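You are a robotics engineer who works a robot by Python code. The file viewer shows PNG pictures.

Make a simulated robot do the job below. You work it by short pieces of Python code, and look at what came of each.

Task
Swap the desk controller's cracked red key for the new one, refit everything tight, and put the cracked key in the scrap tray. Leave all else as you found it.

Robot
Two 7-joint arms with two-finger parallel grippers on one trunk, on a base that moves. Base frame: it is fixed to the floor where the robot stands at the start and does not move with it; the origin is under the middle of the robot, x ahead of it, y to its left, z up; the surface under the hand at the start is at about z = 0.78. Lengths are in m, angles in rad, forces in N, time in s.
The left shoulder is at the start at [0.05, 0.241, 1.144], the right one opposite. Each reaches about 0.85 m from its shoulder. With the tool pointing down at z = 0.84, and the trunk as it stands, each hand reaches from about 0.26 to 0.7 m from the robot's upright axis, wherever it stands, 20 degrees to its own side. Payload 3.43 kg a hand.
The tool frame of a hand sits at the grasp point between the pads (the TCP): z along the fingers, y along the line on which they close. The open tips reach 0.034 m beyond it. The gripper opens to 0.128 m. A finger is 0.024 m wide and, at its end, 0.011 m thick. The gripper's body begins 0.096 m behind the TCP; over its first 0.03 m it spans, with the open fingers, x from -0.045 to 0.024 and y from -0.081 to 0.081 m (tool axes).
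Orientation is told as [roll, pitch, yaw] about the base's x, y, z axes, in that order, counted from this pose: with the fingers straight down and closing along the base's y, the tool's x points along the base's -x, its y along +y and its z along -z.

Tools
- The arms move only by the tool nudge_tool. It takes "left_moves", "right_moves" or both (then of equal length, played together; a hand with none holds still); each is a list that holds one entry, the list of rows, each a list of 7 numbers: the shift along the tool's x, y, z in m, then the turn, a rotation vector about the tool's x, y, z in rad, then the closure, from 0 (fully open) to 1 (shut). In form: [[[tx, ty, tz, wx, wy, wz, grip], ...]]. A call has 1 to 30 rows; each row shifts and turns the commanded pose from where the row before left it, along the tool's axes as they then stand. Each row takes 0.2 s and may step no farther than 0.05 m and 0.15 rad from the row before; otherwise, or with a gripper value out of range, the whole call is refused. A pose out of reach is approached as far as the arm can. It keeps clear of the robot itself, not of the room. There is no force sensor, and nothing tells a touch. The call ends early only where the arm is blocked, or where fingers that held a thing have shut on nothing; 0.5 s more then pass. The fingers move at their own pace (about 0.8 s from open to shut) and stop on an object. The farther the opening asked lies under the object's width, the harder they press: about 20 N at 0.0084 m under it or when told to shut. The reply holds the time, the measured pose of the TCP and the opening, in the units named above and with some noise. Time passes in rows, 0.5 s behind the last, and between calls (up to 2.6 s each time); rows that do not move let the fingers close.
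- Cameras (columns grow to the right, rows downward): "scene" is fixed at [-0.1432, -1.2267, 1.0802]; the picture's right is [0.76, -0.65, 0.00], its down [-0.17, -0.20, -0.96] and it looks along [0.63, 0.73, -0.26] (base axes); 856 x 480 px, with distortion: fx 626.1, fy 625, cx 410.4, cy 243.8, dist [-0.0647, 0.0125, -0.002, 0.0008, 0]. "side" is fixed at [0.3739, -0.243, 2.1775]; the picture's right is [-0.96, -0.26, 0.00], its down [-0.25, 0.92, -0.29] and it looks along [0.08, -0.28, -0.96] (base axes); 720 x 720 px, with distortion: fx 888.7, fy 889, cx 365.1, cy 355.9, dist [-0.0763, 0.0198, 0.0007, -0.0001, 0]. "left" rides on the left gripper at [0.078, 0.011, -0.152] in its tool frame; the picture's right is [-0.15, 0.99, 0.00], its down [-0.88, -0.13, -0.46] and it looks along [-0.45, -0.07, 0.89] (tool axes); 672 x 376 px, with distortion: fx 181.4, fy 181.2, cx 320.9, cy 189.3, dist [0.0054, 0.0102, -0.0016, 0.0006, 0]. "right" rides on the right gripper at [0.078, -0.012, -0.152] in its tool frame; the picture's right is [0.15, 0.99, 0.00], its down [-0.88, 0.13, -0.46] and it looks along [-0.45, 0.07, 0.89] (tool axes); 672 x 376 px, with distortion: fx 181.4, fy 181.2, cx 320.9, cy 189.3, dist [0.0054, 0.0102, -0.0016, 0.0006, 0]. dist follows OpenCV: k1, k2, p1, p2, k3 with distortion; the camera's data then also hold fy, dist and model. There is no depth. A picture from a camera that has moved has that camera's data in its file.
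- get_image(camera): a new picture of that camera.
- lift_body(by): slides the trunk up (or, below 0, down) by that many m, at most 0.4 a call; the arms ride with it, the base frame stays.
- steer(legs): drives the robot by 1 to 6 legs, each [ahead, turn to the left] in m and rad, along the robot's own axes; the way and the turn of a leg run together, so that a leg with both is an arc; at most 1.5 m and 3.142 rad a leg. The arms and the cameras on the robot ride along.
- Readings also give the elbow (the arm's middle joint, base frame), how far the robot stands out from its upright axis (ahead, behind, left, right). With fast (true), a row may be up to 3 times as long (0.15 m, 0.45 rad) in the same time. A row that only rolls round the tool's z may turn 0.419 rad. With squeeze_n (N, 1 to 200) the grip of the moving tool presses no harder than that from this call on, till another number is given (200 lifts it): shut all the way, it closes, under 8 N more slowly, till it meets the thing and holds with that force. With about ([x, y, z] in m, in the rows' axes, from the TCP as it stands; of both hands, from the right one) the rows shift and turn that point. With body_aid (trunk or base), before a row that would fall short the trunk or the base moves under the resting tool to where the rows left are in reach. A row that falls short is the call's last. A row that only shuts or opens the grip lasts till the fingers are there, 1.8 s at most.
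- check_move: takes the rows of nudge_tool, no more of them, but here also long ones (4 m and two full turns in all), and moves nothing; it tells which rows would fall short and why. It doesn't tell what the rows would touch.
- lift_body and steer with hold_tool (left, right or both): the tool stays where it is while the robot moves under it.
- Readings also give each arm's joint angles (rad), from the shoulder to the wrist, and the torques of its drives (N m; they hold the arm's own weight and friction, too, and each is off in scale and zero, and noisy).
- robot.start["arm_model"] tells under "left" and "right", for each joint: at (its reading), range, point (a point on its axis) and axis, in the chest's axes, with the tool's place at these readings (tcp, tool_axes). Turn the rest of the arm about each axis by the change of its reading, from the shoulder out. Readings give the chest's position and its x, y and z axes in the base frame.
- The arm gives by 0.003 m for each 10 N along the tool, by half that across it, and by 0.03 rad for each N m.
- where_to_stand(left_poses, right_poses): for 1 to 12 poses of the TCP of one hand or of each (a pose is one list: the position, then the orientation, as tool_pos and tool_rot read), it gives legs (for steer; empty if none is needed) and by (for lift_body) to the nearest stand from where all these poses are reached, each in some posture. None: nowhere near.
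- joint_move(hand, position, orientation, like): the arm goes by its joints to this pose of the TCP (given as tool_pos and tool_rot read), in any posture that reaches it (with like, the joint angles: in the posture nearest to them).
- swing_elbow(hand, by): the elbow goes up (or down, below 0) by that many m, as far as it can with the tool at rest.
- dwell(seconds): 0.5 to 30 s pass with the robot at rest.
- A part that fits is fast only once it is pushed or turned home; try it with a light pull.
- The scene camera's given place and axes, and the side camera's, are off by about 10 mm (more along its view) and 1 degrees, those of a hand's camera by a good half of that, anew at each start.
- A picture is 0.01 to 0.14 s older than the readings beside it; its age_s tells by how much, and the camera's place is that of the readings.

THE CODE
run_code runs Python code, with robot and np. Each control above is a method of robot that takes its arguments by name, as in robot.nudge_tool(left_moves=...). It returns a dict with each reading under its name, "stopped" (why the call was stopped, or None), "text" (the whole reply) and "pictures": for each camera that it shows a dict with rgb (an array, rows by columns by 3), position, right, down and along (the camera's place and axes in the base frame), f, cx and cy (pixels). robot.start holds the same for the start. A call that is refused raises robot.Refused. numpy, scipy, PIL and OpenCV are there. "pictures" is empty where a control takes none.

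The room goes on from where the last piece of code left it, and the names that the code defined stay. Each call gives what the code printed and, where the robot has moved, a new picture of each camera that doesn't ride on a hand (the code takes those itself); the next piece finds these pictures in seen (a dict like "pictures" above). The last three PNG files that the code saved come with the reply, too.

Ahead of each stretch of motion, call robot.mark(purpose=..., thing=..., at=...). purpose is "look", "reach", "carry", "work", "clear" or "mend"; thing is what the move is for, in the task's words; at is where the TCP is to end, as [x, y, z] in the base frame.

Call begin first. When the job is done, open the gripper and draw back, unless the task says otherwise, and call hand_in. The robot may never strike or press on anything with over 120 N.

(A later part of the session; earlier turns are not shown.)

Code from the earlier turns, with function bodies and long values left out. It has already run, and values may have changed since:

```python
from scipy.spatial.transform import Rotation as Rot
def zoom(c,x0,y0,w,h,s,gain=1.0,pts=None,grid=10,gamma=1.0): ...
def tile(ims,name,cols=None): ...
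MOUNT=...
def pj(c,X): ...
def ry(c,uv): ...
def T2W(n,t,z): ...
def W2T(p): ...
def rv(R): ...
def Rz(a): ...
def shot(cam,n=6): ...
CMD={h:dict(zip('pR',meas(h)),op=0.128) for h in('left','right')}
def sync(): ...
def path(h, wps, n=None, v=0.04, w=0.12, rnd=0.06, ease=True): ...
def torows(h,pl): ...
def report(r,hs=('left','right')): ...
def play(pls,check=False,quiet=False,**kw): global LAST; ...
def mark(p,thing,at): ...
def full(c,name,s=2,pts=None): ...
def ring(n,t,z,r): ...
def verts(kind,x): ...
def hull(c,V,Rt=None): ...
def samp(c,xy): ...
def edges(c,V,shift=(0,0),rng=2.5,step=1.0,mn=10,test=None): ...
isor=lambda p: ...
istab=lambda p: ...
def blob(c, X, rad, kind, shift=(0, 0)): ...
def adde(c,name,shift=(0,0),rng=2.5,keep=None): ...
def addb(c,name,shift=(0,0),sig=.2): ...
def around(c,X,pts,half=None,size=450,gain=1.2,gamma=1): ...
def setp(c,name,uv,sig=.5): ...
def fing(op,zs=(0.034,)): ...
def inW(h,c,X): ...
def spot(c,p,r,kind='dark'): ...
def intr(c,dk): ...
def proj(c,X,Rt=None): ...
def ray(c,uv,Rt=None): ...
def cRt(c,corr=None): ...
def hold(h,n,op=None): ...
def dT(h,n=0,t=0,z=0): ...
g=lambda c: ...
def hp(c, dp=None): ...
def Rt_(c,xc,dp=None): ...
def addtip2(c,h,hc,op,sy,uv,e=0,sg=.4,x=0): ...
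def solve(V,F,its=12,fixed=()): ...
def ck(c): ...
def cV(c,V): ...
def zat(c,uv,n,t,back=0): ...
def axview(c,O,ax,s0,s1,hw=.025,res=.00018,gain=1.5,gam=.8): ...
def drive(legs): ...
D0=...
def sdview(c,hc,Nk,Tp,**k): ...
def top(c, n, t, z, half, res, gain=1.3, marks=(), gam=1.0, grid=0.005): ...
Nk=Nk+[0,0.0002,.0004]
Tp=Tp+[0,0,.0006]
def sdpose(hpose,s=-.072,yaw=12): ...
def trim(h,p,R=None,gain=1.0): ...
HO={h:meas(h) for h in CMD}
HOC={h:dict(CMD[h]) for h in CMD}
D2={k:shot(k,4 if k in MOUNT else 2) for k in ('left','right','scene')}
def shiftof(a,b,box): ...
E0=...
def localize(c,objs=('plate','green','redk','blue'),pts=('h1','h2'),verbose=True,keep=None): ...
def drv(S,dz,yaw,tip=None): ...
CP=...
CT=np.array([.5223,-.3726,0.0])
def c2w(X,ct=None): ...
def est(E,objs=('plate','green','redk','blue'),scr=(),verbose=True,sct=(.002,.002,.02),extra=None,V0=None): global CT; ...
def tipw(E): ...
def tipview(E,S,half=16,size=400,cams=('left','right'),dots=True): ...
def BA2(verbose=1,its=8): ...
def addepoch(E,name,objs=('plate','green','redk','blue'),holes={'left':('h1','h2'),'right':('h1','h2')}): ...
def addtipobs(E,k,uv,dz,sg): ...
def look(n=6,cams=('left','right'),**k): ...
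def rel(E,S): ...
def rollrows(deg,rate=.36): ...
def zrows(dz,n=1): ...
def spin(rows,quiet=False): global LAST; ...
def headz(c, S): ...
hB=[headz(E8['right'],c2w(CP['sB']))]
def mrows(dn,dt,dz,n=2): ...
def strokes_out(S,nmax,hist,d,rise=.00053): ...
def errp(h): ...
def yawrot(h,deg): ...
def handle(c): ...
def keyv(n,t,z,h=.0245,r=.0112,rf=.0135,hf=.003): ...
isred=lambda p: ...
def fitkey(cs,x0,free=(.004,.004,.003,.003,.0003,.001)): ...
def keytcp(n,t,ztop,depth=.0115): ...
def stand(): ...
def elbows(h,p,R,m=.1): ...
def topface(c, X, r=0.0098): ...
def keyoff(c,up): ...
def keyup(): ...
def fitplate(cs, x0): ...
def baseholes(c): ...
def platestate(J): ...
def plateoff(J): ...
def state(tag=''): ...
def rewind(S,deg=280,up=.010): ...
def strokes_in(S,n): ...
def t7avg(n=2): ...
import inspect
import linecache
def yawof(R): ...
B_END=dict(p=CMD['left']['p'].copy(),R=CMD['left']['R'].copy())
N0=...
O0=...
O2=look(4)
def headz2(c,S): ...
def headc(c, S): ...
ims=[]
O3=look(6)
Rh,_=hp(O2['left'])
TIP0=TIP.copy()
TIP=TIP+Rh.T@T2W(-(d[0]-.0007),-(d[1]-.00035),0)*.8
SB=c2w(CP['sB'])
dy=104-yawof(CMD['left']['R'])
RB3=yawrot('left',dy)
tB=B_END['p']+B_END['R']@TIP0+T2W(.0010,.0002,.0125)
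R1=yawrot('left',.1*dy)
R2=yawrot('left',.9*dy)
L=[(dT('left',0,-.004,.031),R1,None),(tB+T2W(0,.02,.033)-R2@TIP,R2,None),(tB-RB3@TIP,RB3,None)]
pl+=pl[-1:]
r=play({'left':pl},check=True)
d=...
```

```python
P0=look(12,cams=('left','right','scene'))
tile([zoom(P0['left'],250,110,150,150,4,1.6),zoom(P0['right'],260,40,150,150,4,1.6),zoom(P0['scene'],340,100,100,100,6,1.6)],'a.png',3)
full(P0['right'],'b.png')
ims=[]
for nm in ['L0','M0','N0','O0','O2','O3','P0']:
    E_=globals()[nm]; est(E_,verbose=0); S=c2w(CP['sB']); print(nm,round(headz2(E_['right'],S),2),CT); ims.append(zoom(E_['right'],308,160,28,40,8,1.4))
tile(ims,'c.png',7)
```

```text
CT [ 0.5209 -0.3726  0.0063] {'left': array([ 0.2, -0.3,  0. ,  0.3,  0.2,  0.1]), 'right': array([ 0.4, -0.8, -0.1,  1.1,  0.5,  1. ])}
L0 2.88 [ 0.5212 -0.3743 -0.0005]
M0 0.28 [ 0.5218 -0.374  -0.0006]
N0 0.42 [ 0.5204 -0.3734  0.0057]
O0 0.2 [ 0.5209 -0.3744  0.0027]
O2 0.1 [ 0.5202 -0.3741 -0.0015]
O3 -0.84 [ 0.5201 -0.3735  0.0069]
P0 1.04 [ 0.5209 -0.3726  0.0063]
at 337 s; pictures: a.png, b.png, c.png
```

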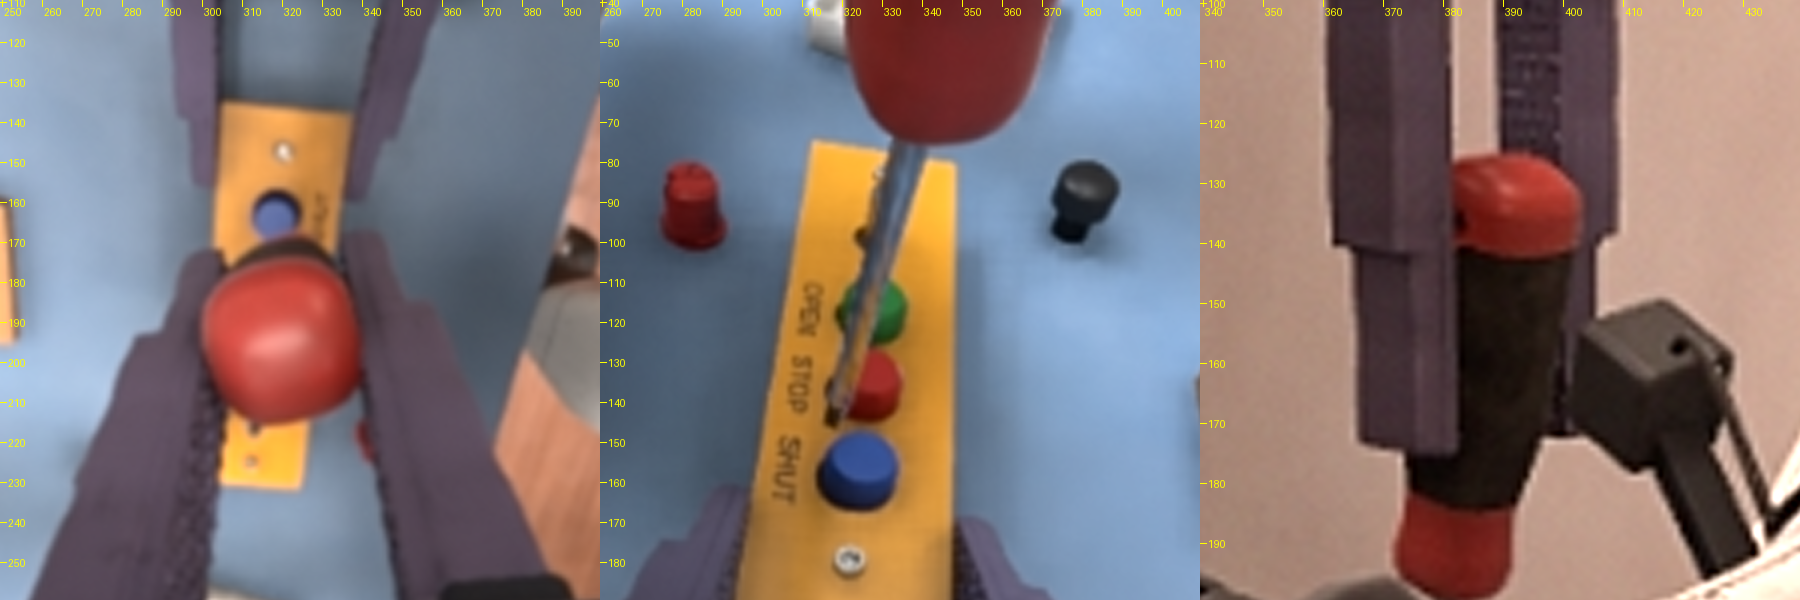

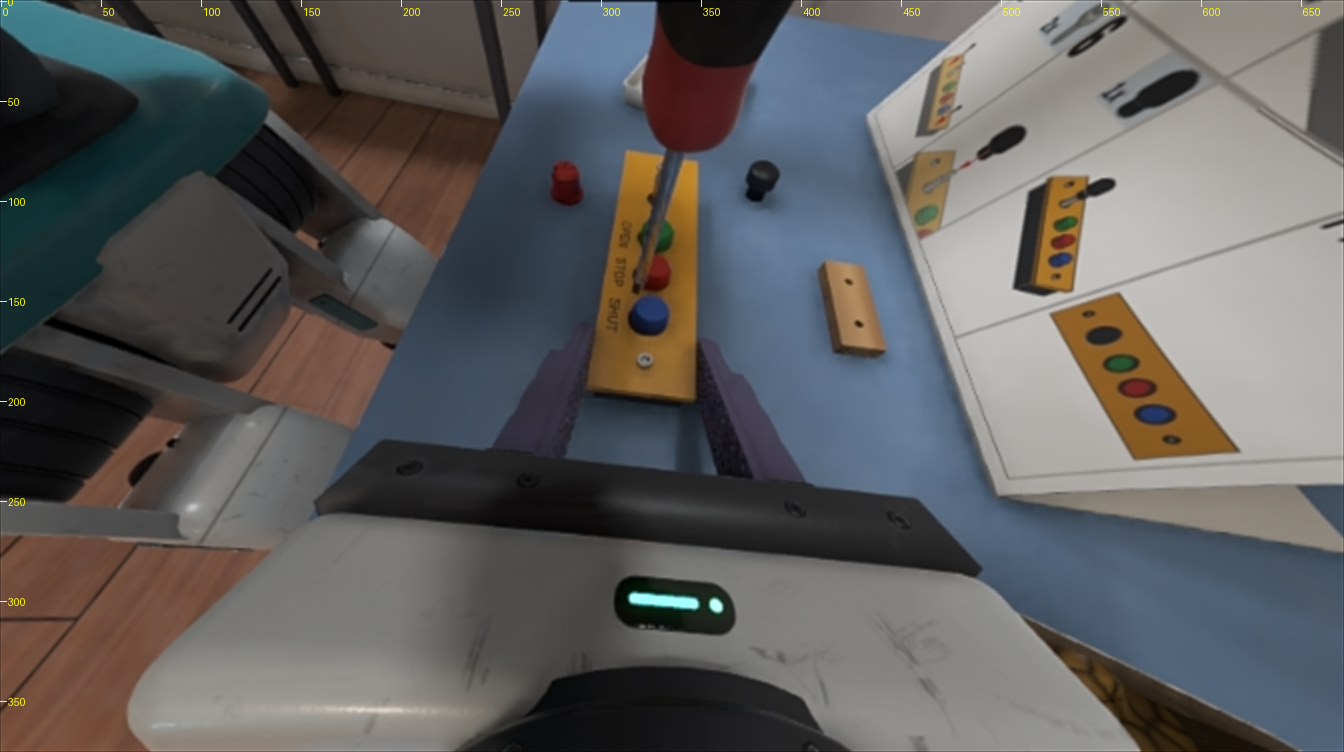

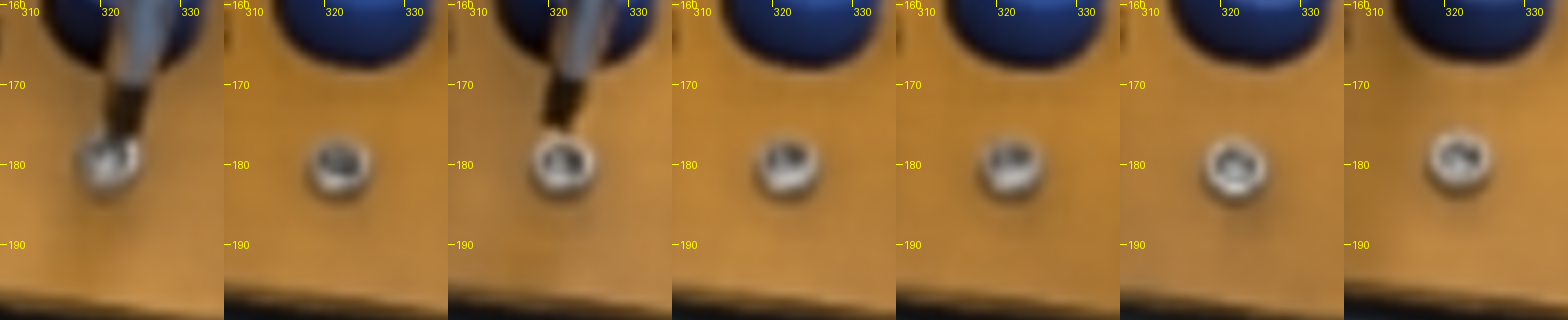

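```python
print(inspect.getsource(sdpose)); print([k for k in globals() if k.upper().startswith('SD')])
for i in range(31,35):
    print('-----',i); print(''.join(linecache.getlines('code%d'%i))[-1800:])
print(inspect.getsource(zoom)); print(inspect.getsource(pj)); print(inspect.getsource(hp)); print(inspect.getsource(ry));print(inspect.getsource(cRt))
tile([zoom(E_['right'],295,0,110,190,5,1.8) for E_ in(N0,P0)],'a.png',2)
tile([zoom(E0['scene'],350,90,110,130,6,1.6),zoom(P0['scene'],335,100,110,130,6,1.6)],'b.png',2)
```

```text
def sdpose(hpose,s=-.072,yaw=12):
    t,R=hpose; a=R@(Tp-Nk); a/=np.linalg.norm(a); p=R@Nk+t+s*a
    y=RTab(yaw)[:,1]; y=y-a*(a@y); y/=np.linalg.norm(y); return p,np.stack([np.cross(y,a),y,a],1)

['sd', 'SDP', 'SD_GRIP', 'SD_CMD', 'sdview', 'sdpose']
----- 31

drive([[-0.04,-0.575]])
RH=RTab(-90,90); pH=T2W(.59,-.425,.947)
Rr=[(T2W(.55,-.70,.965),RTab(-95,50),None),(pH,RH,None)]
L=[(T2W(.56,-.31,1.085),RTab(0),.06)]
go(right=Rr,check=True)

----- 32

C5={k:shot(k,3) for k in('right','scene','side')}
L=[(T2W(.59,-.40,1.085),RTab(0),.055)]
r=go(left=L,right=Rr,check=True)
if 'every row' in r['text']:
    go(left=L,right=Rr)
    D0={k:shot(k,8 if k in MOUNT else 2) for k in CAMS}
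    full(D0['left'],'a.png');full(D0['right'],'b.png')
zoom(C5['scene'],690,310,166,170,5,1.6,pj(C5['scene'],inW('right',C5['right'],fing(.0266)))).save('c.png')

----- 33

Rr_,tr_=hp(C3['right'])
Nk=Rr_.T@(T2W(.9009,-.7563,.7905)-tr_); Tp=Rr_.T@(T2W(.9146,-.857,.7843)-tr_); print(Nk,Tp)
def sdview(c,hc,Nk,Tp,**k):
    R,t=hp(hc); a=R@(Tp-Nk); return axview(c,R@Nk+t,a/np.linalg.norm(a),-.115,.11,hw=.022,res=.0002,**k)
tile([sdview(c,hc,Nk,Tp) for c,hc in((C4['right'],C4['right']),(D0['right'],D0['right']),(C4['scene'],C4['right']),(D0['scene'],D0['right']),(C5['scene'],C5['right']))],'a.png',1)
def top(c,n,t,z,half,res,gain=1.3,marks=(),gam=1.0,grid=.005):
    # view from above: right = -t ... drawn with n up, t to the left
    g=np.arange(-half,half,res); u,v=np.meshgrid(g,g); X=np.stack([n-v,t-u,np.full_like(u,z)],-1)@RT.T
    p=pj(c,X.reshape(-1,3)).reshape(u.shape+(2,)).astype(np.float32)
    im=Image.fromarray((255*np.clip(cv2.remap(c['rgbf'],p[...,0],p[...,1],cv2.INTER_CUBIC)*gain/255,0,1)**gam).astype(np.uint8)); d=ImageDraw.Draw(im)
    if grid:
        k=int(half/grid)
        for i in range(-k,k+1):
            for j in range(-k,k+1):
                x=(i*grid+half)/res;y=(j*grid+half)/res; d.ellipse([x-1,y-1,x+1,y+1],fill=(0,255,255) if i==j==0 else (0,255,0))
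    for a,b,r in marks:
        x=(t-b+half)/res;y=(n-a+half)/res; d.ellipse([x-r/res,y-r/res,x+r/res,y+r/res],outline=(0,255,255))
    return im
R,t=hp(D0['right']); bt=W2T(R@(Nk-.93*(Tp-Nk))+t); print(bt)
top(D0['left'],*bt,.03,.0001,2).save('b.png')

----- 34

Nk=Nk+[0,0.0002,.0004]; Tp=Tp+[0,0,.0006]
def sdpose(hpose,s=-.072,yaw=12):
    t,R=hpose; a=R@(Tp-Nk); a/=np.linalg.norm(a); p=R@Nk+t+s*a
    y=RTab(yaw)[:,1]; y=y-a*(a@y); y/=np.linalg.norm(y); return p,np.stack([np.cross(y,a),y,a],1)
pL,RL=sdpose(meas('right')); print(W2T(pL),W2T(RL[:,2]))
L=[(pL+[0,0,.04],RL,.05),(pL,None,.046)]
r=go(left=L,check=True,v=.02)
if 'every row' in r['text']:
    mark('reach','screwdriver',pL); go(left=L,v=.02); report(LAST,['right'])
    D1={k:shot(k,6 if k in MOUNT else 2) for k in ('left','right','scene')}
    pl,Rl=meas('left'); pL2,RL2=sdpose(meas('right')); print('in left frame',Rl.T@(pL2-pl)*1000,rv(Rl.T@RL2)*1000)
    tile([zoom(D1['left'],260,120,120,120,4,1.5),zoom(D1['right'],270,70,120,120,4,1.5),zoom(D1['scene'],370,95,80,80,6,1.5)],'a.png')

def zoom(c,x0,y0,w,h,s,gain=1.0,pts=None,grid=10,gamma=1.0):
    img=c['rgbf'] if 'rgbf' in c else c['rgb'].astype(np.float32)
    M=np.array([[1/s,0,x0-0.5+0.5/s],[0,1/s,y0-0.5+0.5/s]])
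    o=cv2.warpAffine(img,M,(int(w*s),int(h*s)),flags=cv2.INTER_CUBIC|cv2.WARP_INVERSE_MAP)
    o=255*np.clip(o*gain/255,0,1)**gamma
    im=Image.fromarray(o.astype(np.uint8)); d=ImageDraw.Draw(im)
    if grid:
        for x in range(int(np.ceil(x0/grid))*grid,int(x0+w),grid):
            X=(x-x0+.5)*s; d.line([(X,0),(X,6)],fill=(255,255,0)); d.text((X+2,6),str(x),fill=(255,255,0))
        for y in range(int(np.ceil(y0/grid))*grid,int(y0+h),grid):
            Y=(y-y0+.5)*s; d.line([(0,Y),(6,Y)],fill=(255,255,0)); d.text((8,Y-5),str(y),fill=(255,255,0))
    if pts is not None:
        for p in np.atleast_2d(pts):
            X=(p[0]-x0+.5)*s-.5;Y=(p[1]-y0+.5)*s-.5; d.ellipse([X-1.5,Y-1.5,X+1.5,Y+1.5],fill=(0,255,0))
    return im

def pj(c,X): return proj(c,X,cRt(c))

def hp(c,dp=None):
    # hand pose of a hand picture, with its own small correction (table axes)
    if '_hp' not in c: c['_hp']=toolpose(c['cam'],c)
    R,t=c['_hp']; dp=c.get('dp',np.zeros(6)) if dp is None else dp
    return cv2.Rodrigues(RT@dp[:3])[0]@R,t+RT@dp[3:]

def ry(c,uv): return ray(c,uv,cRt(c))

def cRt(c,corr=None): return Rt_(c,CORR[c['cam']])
at 337 s; pictures: a.png, b.png
```

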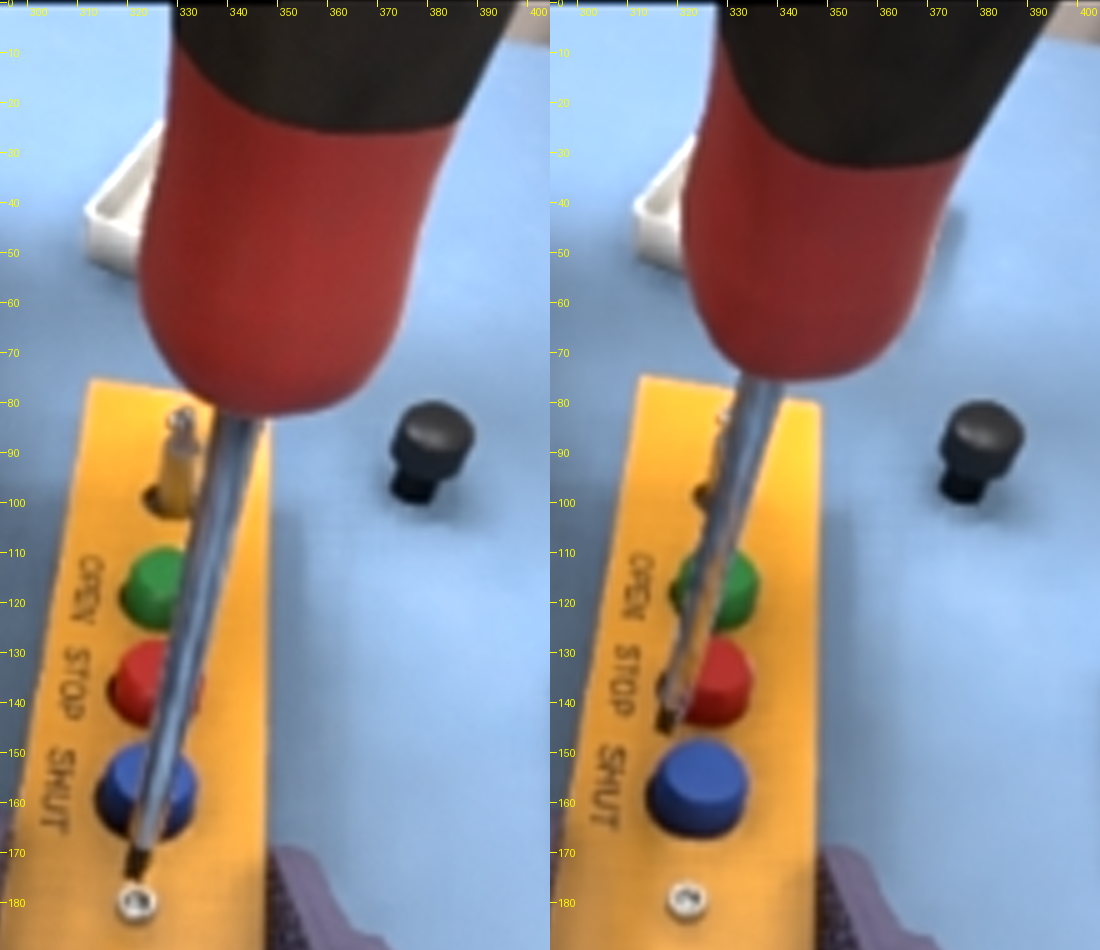

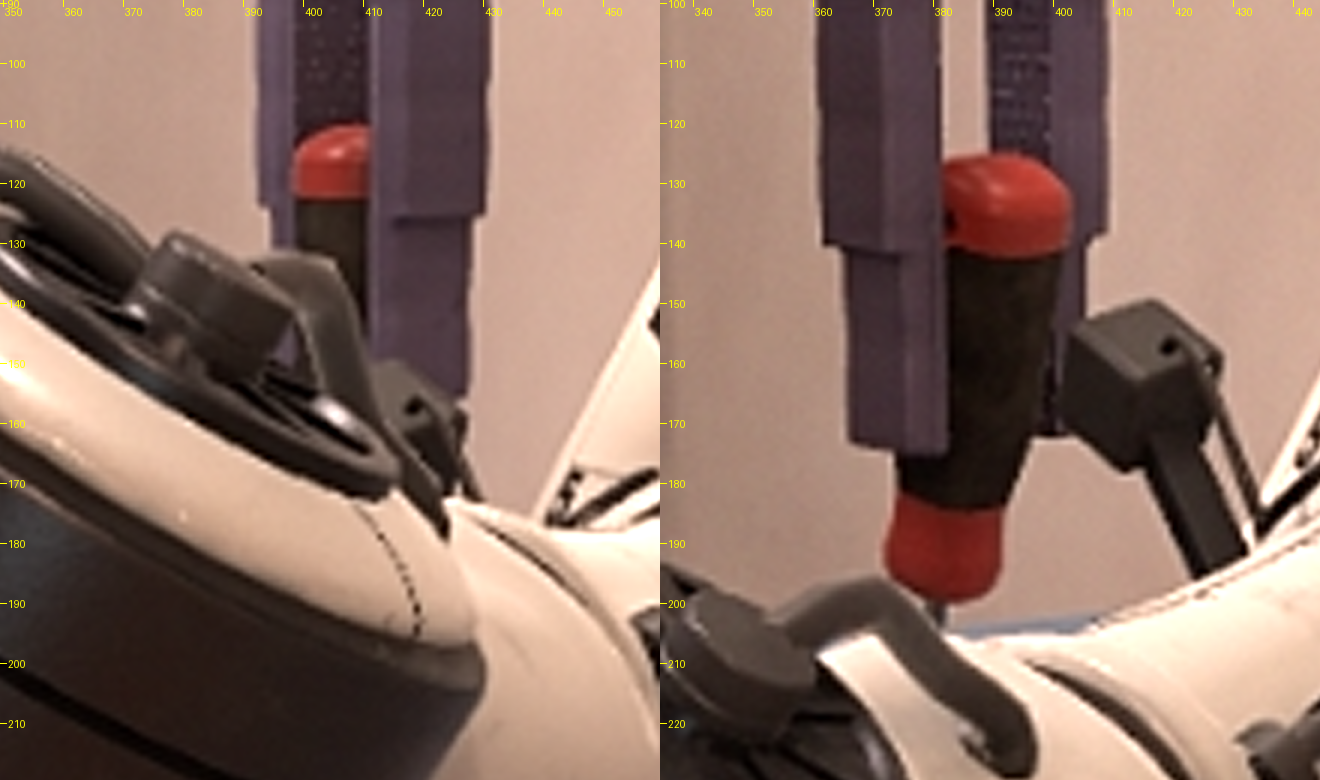

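```python
from scipy.optimize import least_squares
def sdax(x):  # tip and axis in the left tool frame
    a=np.array([-np.sin(x[0]),x[3],np.cos(x[0])]); a/=np.linalg.norm(a); o=np.array([x[1],-.0005,x[2]]); return o,a
def ringv(c,hc,x,s,r):
    R,t=hp(hc); o,a=sdax(x); u=np.cross([0,1,0],a); u/=np.linalg.norm(u); w=np.cross(a,u); an=np.linspace(0,2*np.pi,90)
    P=(o+s*a+r*(np.cos(an)[:,None]*u+np.sin(an)[:,None]*w))@R.T+t; q=pj(c,P); return q
def axp(c,hc,x,s):
    R,t=hp(hc); o,a=sdax(x); return pj(c,(R@(o+s*a)+t)[None])[0]
est(N0,verbose=0); est(P0,verbose=0)
x0=np.array([0,0,0,-.004])
print('N0 tip',axp(N0['right'],N0['left'],x0,.1763))
for s,r_ in((.052,.0135),(.055,.0135),(.058,.0135),(.070,.013),(.074,.013),(.078,.011)): q=ringv(N0['right'],N0['left'],x0,s,r_); print(s,q[:,1].max().round(1),q[:,0].min().round(1),q[:,0].max().round(1))
print('cap',axp(O3['left'],O3['left'],x0,-.03))
def feats(E,x):
    c,h=E['right'],E['left']; q1=ringv(c,h,x,.055,.0135); q2=ringv(c,h,x,.073,.013)
    return np.r_[axp(c,h,x,.1763),q1[:,1].max(),q2[:,1].max(),q2[:,0].min(),axp(h,h,x,-.03)]
f0=feats(N0,x0); ob0=np.array([321.3,175.7,26.3,82.7,321.8,320.4,203.0]); ob1=np.array([317.5,146,33.3,75.7,321.0,319.8,194.5])
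def res(x):
    r=(feats(P0,x)-f0-(ob1-ob0))/np.array([.4,.6,1.5,1.,1.,.5,.6])
    a=axp(P0['scene'],P0['left'],x,-.027); b=axp(P0['scene'],P0['left'],x,.082)
    return np.r_[r,((a[0]-b[0])/(a[1]-b[1])-(392.3-380.4)/(133-201))*68/.7]
so=least_squares(res,[.2,0,0,0],x_scale=[.1,.001,.001,.01]); XS=so.x; print(XS,np.degrees(XS[0]),so.fun.round(1))
o,a=sdax(XS); R,t=hp(P0['left']); print('tip',W2T(R@(o+.1763*a)+t))
ln=np.array([R@(o+s*a)+t for s in np.linspace(-.04,.1763,10)])
tile([zoom(P0['right'],295,0,110,190,4,1.8,pj(P0['right'],ln)),zoom(P0['scene'],335,100,110,130,6,1.6,pj(P0['scene'],ln))],'a.png',2)
print(Nk,Tp,[ (W2T(HO[h][0]),W2T(HOC[h]['p'])) for h in HO])
```

```text
N0 tip [321.4604 176.1287]
0.052 38.6 324.2 385.2
0.055 47.4 323.3 382.3
0.058 55.6 322.5 379.5
0.07 82.5 320.6 369.4
0.074 90.3 319.7 366.8
0.078 95.1 322.5 360.9
cap [321.4916 214.9567]
[ 0.2393 -0.0015  0.0032 -0.0138] 13.712333245789441 [-0.4 -0.8 -1.2  0.6 -2.2 -0.  -1.1  4.8]
tip [ 0.5121 -0.4203  0.8197]
[-0.016  -0.0002  0.0243] [-0.1179 -0.0005  0.0245] [(array([ 0.5876, -0.3996,  1.0097]), array([ 0.5887, -0.3998,  1.0069])), (array([ 0.5873, -0.4232,  0.9526]), array([ 0.59 , -0.425,  0.947]))]
at 337 s; pictures: a.png
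```

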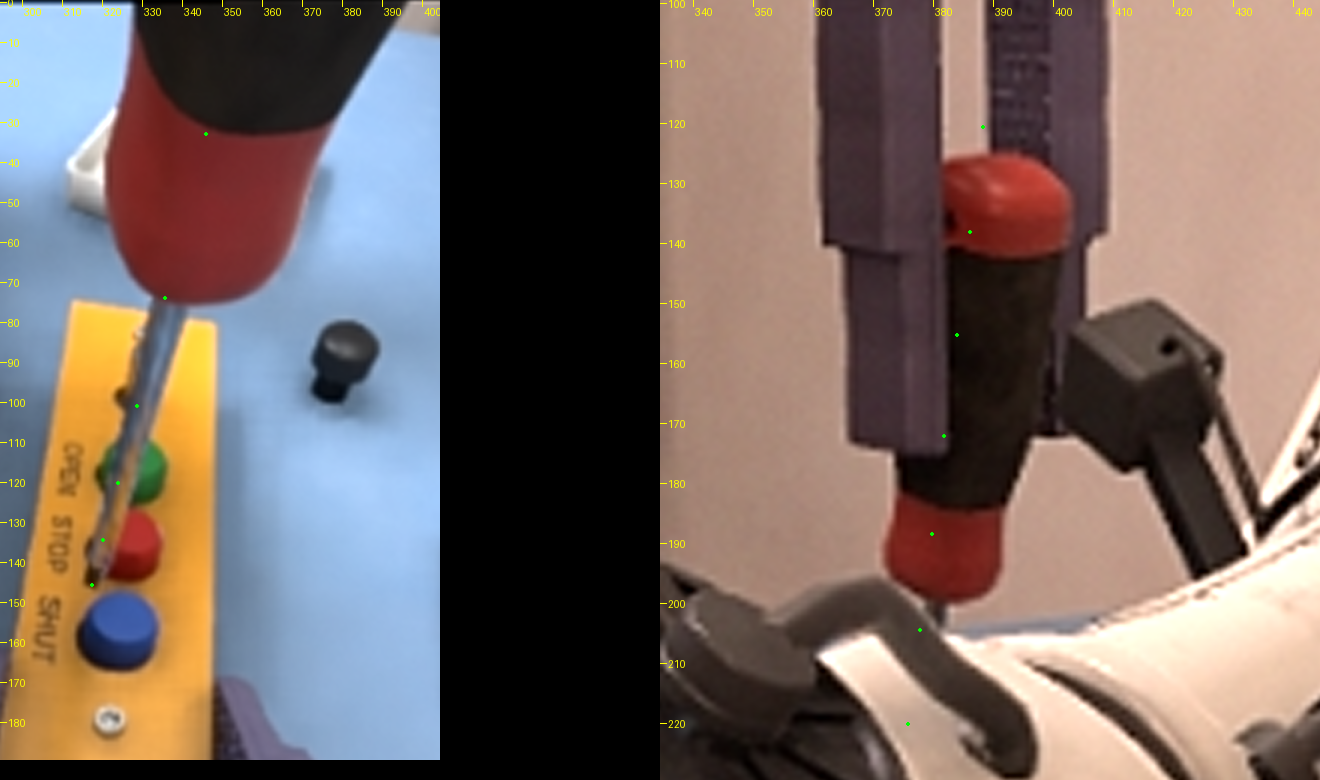

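```python
def feats(E,x):
    c,h=E['right'],E['left']; q1=ringv(c,h,x,.048,.0135); q2=ringv(c,h,x,.0703,.0128)
    return np.r_[axp(c,h,x,.1763),q1[:,1].max(),q2[:,1].max(),q2[:,0].min(),axp(h,h,x,-.019)]
f0=feats(N0,x0); print(f0,ob0)
def res(x):
    r=(feats(P0,x)-f0-(ob1-ob0))/np.array([.4,.6,1.5,1.,1.,.5,.8])
    a=axp(P0['scene'],P0['left'],x,-.021)+x[4:]; b=axp(P0['scene'],P0['left'],x,.077)+x[4:]
    return np.r_[r,(a[0]-391.6)/.6,(b[0]-380.4)/.5,(b[1]-200)/2,x[4:]/1.0]
so=least_squares(res,[.2,0,0,0,0,0],x_scale=[.1,.001,.001,.01,1,1]); XS=so.x; print(XS,np.degrees(XS[0]),so.fun.round(1))
o,a=sdax(XS); R,t=hp(P0['left']); print('tip',W2T(R@(o+.1763*a)+t))
ln=np.array([R@(o+s*a)+t for s in np.linspace(-.03,.1763,10)])
fg=inW('left',P0['left'],fing(.0292))
tile([zoom(P0['right'],295,0,110,190,4,1.8,pj(P0['right'],ln)),zoom(P0['scene'],335,100,110,130,6,1.6,pj(P0['scene'],np.vstack([ln,fg])))],'a.png',2)
tile([zoom(E_['left'],290,150,62,84,7,1.8) for E_ in(O3,P0)],'b.png',2)
```

```text
[321.4604 176.1287  25.7666  82.9    320.8877 321.4113 207.06  ] [321.3 175.7  26.3  82.7 321.8 320.4 203. ]
[ 0.247   0.0037 -0.0005 -0.009   1.0843 -0.0648] 14.152261094577494 [ 0.  -0.4 -0.3  0.2 -0.8 -1.4 -0.5 -2.1  1.2  0.1  1.1 -0.1]
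tip [ 0.5123 -0.4243  0.8237]
at 337 s; pictures: a.png, b.png
```

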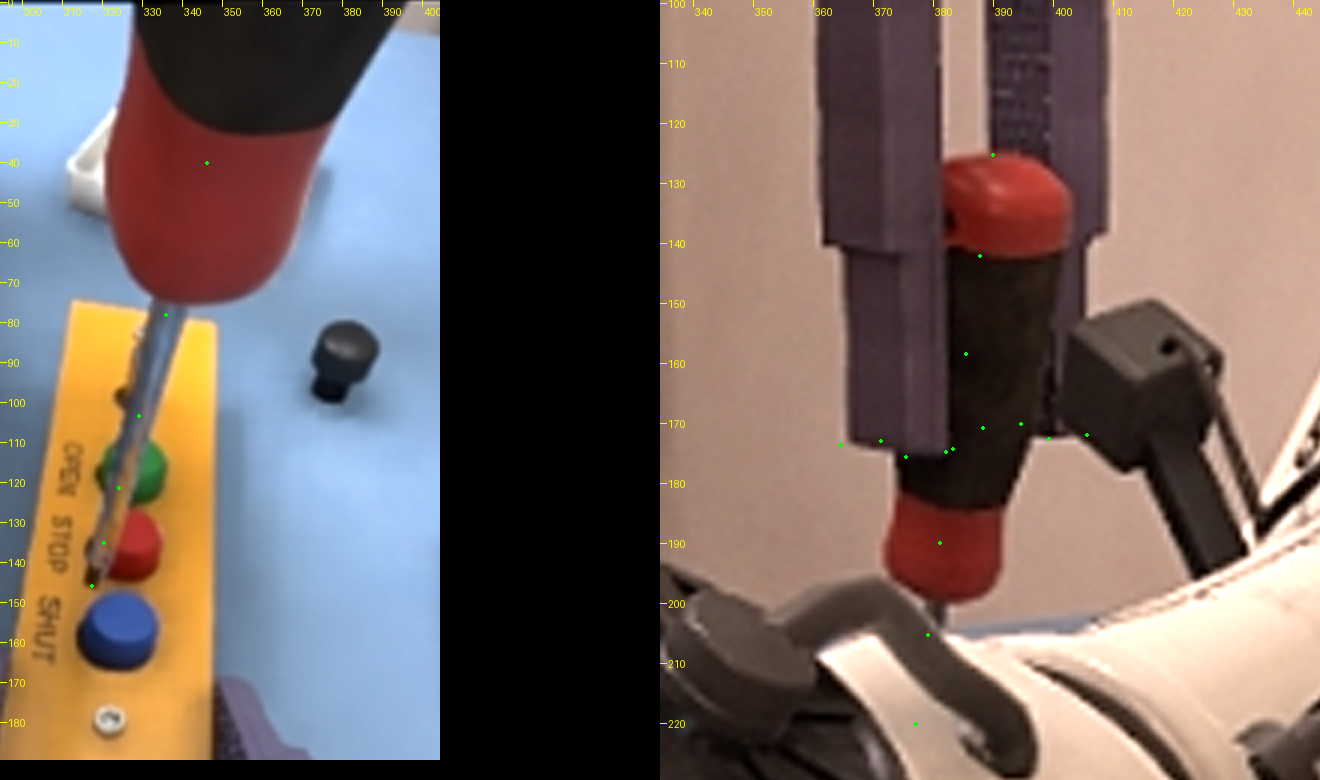

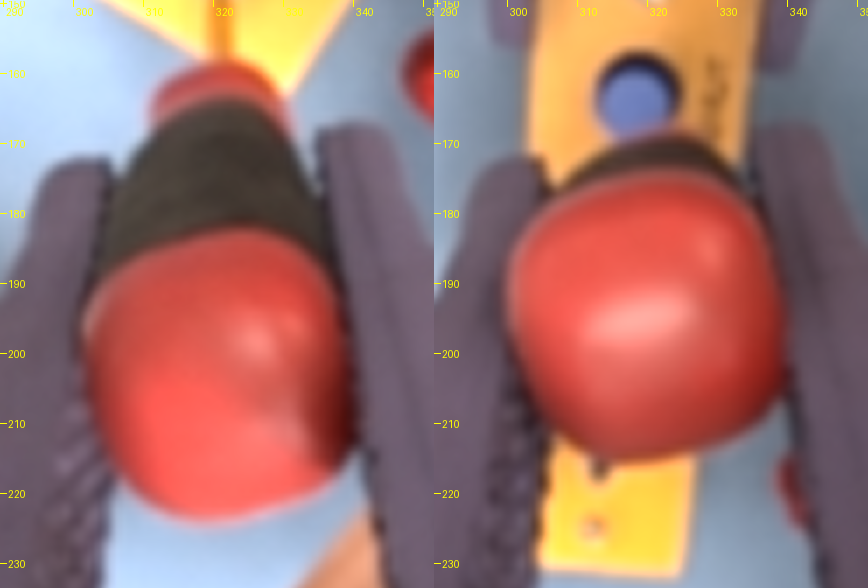

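```python
def sdrel(x,tw=12):
    o,a=sdax(x); ax=np.cross([0,0,1],a); Rt=Rot.from_rotvec(ax/np.linalg.norm(ax)*np.arccos(a[2])).as_matrix(); return o,Rt@Rz(-np.radians(tw))
o,Rs=sdrel(XS)
RLh=HO['left'][1]@Rs.T; pLh=HOC['left']['p']-RLh@o
print(W2T(pLh),W2T(RLh[:,2]),yawof(RLh))
mark('carry','screwdriver',pLh)
L=[(dT('left',.004,.003,.024),None,None),(pLh,RLh,None)]
pl=path('left',L,v=.012,w=.11,rnd=.04); pl+=pl[-1:]
pRw=HOC['right']['p']+T2W(0,-.055,0)
pr=hold('right',3,.075)+path('right',[(dT('right',.003,-.03,.04),None,.075),(pRw,HOC['right']['R'],.056)],n=len(pl)-4); pr+=pr[-1:]
for (p,R,_),(q,Q,_2) in zip(pl,pr): print(W2T(p+R@(o+.1763*Rs[:,2])).round(3),W2T(q+.034*Q[:,2]).round(3),W2T(q+Q@[.078,0,-.152]).round(3),W2T(p+R@[.078,0,-.152]).round(3))
r=play({'left':pl,'right':pr},check=True)
```

```text
[ 0.5922 -0.3994  1.0054] [-0.2531  0.0164 -0.9673] -1.5584039204925242
[ 0.514 -0.421  0.826] [ 0.524 -0.451  0.802] [ 0.524 -0.558  0.972] [ 0.54  -0.535  1.148]
[ 0.515 -0.42   0.836] [ 0.524 -0.451  0.802] [ 0.524 -0.558  0.972] [ 0.542 -0.534  1.158]
[ 0.518 -0.418  0.843] [ 0.524 -0.451  0.802] [ 0.524 -0.558  0.972] [ 0.543 -0.532  1.166]
[ 0.524 -0.417  0.843] [ 0.525 -0.455  0.807] [ 0.525 -0.562  0.978] [ 0.54  -0.529  1.167]
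[ 0.53  -0.415  0.842] [ 0.526 -0.463  0.818] [ 0.526 -0.57   0.989] [ 0.538 -0.524  1.168]
[ 0.535 -0.414  0.841] [ 0.527 -0.472  0.83 ] [ 0.527 -0.579  1.001] [ 0.536 -0.519  1.168]
[ 0.541 -0.412  0.841] [ 0.528 -0.478  0.841] [ 0.528 -0.586  1.011] [ 0.534 -0.514  1.168]
[ 0.546 -0.411  0.84 ] [ 0.532 -0.477  0.85 ] [ 0.532 -0.593  1.015] [ 0.533 -0.507  1.169]
[ 0.551 -0.41   0.839] [ 0.537 -0.474  0.858] [ 0.537 -0.598  1.017] [ 0.532 -0.5    1.169]
[ 0.555 -0.41   0.838] [ 0.542 -0.472  0.865] [ 0.542 -0.602  1.019] [ 0.531 -0.493  1.17 ]
[ 0.559 -0.409  0.837] [ 0.546 -0.469  0.873] [ 0.546 -0.606  1.021] [ 0.53  -0.485  1.17 ]
[ 0.563 -0.408  0.836] [ 0.551 -0.466  0.881] [ 0.551 -0.61   1.022] [ 0.53  -0.477  1.171]
[ 0.567 -0.407  0.835] [ 0.556 -0.463  0.889] [ 0.556 -0.613  1.024] [ 0.531 -0.469  1.171]
[ 0.571 -0.407  0.835] [ 0.56  -0.461  0.897] [ 0.56  -0.617  1.025] [ 0.532 -0.46   1.171]
[ 0.574 -0.406  0.834] [ 0.565 -0.458  0.905] [ 0.565 -0.62   1.025] [ 0.534 -0.45   1.172]
[ 0.577 -0.405  0.833] [ 0.57  -0.456  0.912] [ 0.57  -0.623  1.026] [ 0.537 -0.441  1.172]
[ 0.58  -0.404  0.832] [ 0.574 -0.453  0.92 ] [ 0.574 -0.625  1.026] [ 0.54  -0.432  1.172]
[ 0.582 -0.403  0.832] [ 0.579 -0.451  0.928] [ 0.579 -0.628  1.026] [ 0.544 -0.422  1.172]
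[ 0.584 -0.402  0.831] [ 0.584 -0.449  0.936] [ 0.584 -0.63   1.026] [ 0.548 -0.413  1.172]
[ 0.586 -0.4    0.831] [ 0.588 -0.447  0.943] [ 0.588 -0.631  1.025] [ 0.553 -0.404  1.172]
[ 0.587 -0.4    0.831] [ 0.59  -0.446  0.947] [ 0.59  -0.632  1.025] [ 0.555 -0.4    1.172]
[ 0.587 -0.4    0.831] [ 0.59  -0.446  0.947] [ 0.59  -0.632  1.025] [ 0.555 -0.4    1.172]
22 rows: every row is in reach
at 337 s; pictures: scene, side
```

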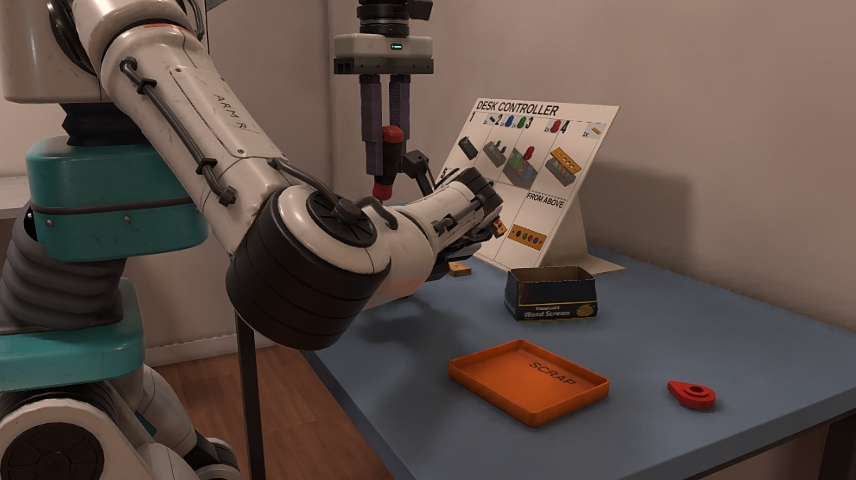

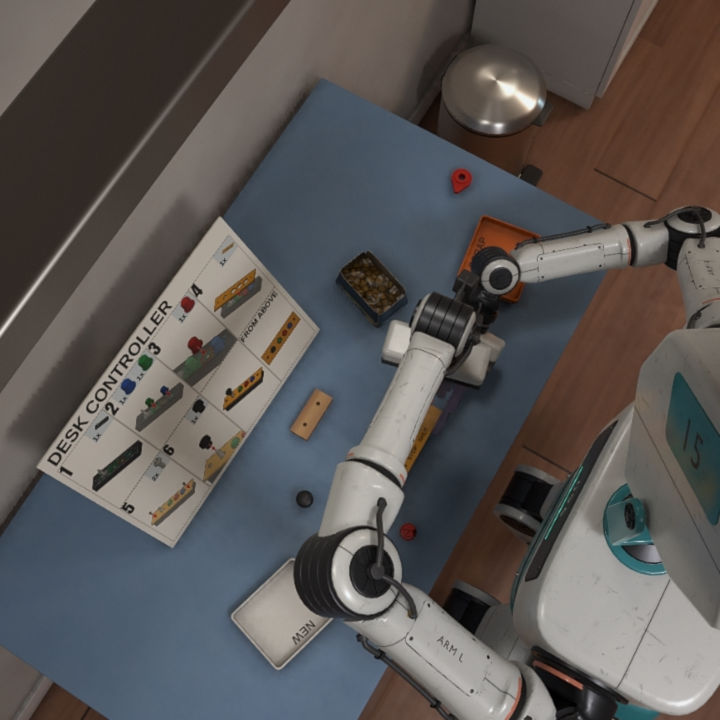

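```python
pl2=hold('left',1)+pl; pr2=hold('right',1,.075)+pr
play({'left':pl2,'right':pr2})
Q0={k:shot(k,8 if k in MOUNT else 2) for k in ('left','right','scene','side')}
o,a=sdax(XS); R,t=hp(Q0['left']); ln=np.array([R@(o+s*a)+t for s in(-.03,-.021,0,.048,.077,.12,.1763)])
tile([zoom(Q0['right'],270,70,120,170,5,1.6,pj(Q0['right'],ln)),zoom(Q0['scene'],350,90,110,130,6,1.6,pj(Q0['scene'],ln)),zoom(Q0['left'],290,150,62,84,7,1.8)],'a.png',3)
full(Q0['right'],'b.png')
```

```text
t 342.2 stopped None chest [0.047, -0.403, 1.1441]
left T [ 0.5929 -0.3997  1.0097] err mm [ 0.69 -0.3   4.24] mrad [ 0.5 -7.2 -1.5] open 0.0286
   q [1.806, 0.03, -1.62, 1.148, -1.119, 1.752, -2.032] tq [15.67, 0.12, 6.08, -1.2, 0.15, 0.26, 0.15]
right T [ 0.589  -0.477   0.9479] err mm [-1.01  2.97  0.85] mrad [4.9 3.5 6.2] open 0.0581
   q [0.377, 0.724, -0.463, 1.641, 2.334, -1.18, 1.684] tq [8.81, 4.44, 5.46, 4.16, 1.06, 0.1, -0.02]
at 342 s; pictures: scene, side, a.png, b.png
```

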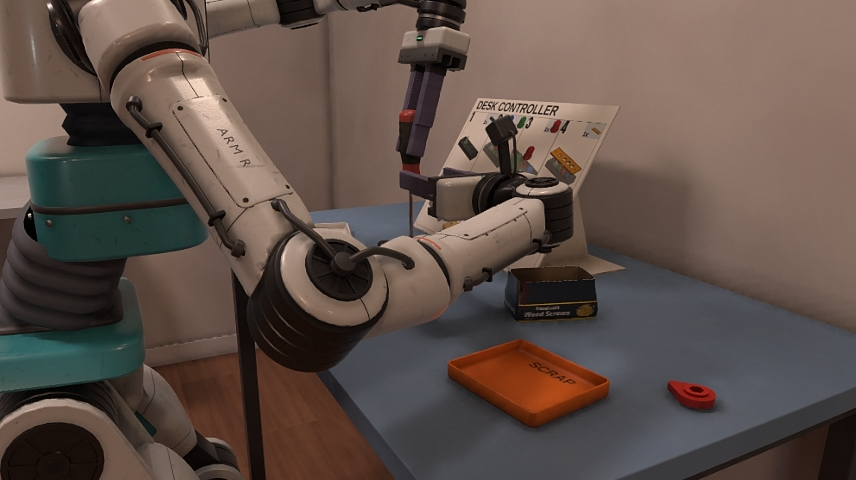

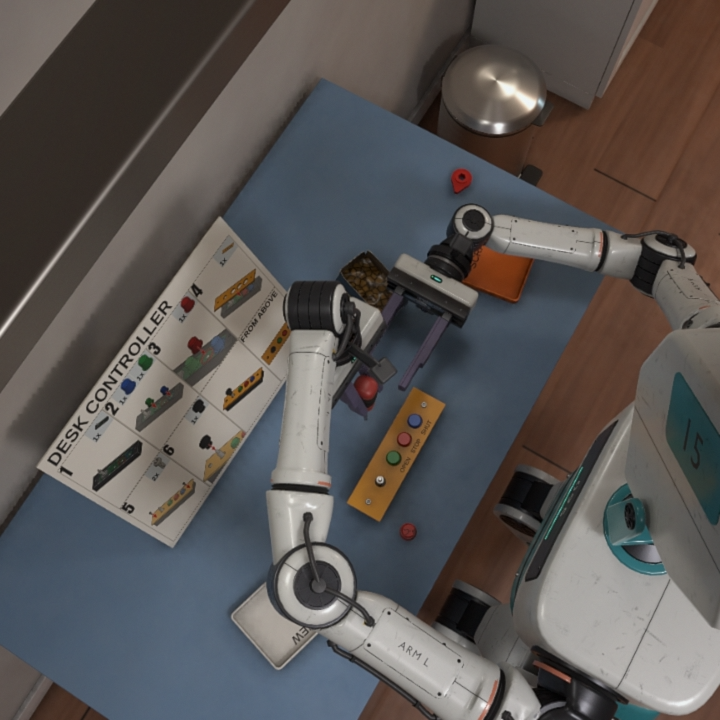

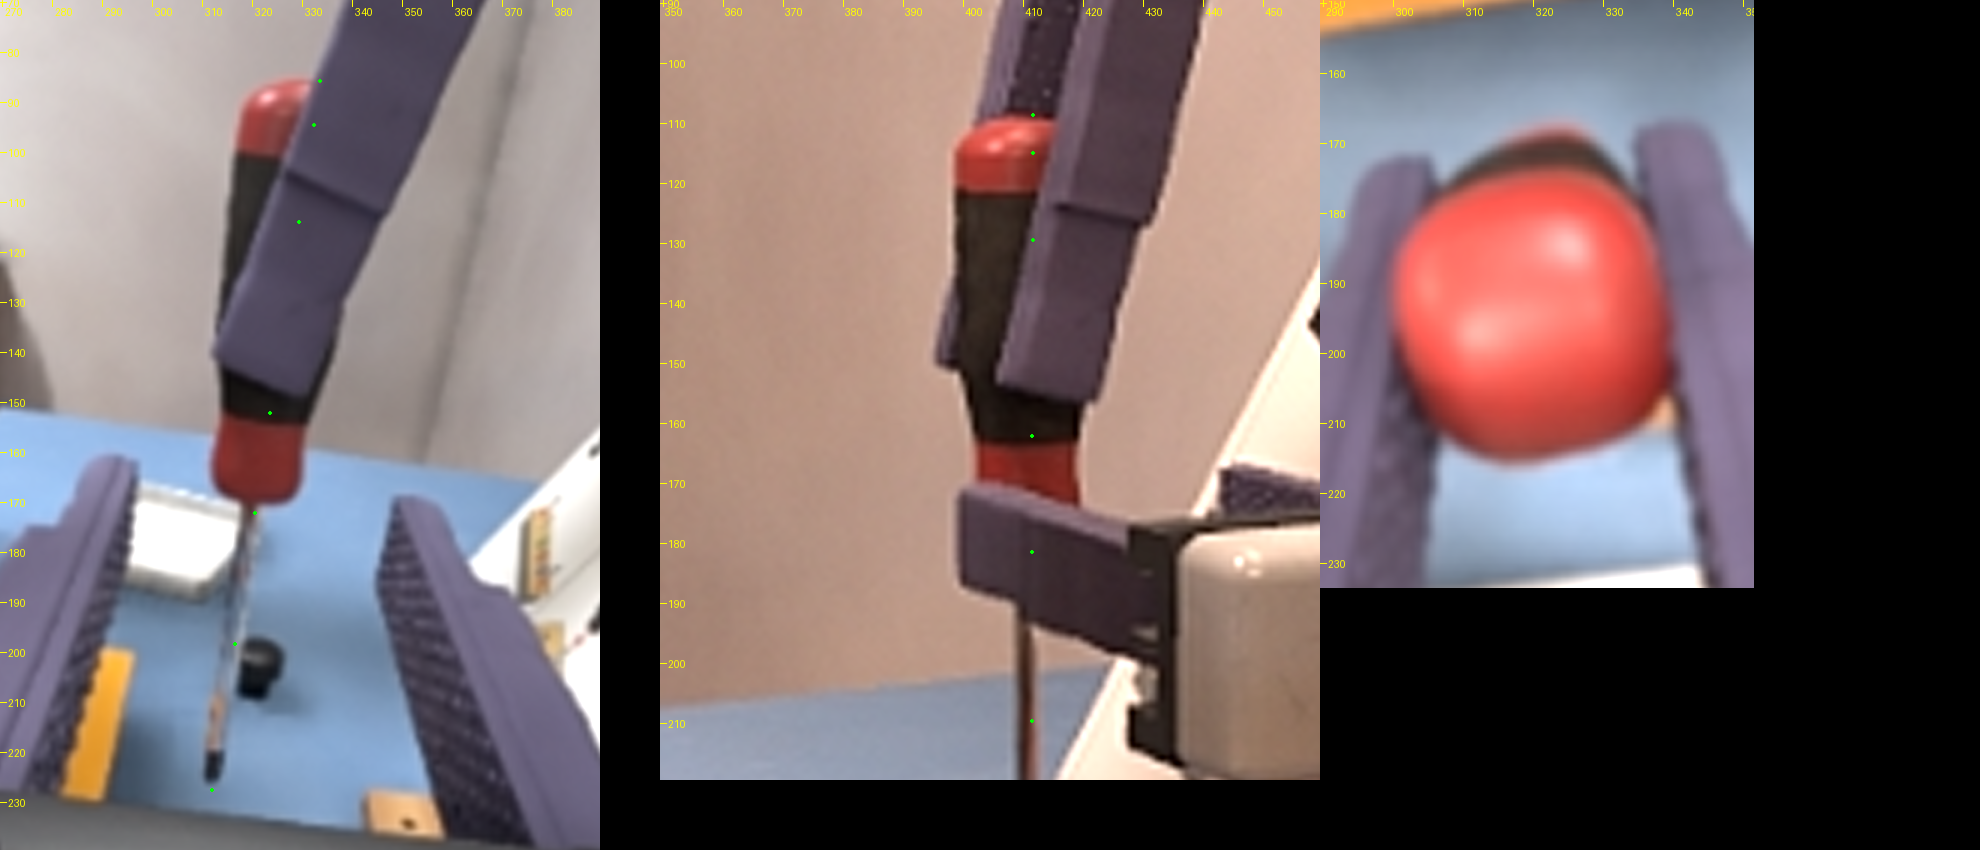

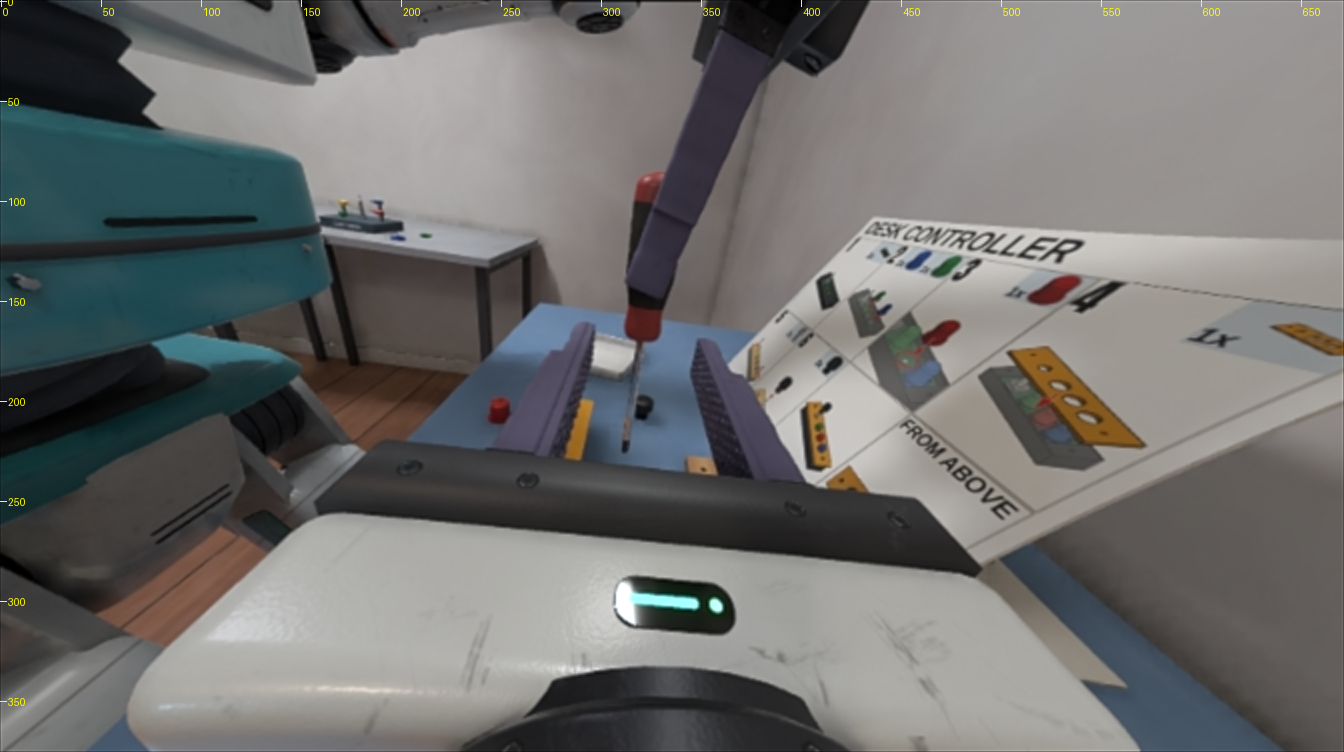

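```python
def res(x):
    c,h,s=Q0['right'],Q0['left'],Q0['scene']
    return np.r_[(axp(c,h,x,.1763)-[312.0,226.6])/[.3,1.],(axp(c,h,x,.066)[0]-320.6)/.3,(axp(c,h,x,.048)[0]-322.4)/.4,(axp(c,h,x,-.015)[0]-(316.8+12.6))/1.,
      (axp(s,h,x,.12)[0]+.3-410.5)/.4,(axp(s,h,x,.055)[0]+.3-410.7)/.4,(axp(s,h,x,-.03)[1]-108.8)/1,(x-XS[:4])/[.05,.004,.002,.01]]
so=least_squares(res,XS[:4],x_scale=[.1,.001,.001,.01]); XS2=so.x; print(XS2,np.degrees(XS2[0]),so.fun.round(1))
o,Rs=sdrel(XS2,10)
RLh=HO['left'][1]@Rs.T; pLm=HO['left'][0]-RLh@o
pLc,RLc=trim('left',pLm,RLh,.9)
pRc,RRc=trim('right',HO['right'][0],HO['right'][1],.6)
print(W2T(pLc-CMD['left']['p']),W2T(pRc-CMD['right']['p']),np.degrees(rv(CMD['left']['R'].T@RLc)))
mark('reach','screwdriver',pRc)
pl=path('left',[(pLc,RLc,None)],n=4); pl+=pl[-1:]
pr=path('right',[(pRc,RRc,.046)],n=4); pr+=pr[-1:]
play({'left':pl,'right':pr})
Q1={k:shot(k,6 if k in MOUNT else 2) for k in ('left','right','scene')}
tile([zoom(E_['right'],270,50,120,190,4,1.6) for E_ in(D0,Q1)]+[zoom(E_['scene'],370,95,90,130,5,1.6) for E_ in(D2,Q1)],'a.png',4)
R,t=hp(Q1['left']); Rr_,tr_=hp(Q1['right']); o,a=sdax(XS2); print(Rr_.T@(R@(o+.072*a)+t-tr_),Nk,Rr_.T@(R@(o+.174*a)+t-tr_),Tp)
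```

```text
[ 0.2567  0.006  -0.0004  0.0012] 14.706885596762481 [-0.4 -0.  -0.2 -0.2  0.1  1.   0.1 -0.3  0.2  0.6  0.1  1. ]
[ 0.0004  0.0007 -0.0019] [-0.0017  0.0538  0.0047] [ 1.0318  0.8751 -1.7374]
t 343.9 stopped None chest [0.047, -0.403, 1.1441]
left T [ 0.5927 -0.3982  1.0079] err mm [0.13 0.55 4.34] mrad [-2.1 -4.6  0.9] open 0.0286
   q [1.796, 0.042, -1.618, 1.145, -1.108, 1.745, -2.011] tq [16.0, 0.13, 6.42, -1.03, 0.21, 0.24, 0.04]
right T [ 0.5855 -0.423   0.9512] err mm [-2.82  3.19 -0.52] mrad [0.2 5.  7.2] open 0.0445
   q [0.417, 0.644, -0.543, 1.7, 2.239, -1.061, 1.758] tq [9.11, 3.74, 5.32, 4.69, 0.85, 0.3, 0.08]
[-0.0133  0.0011  0.0242] [-0.016  -0.0002  0.0243] [-0.1153  0.0006  0.0244] [-0.1179 -0.0005  0.0245]
at 344 s; pictures: scene, side, a.png
```

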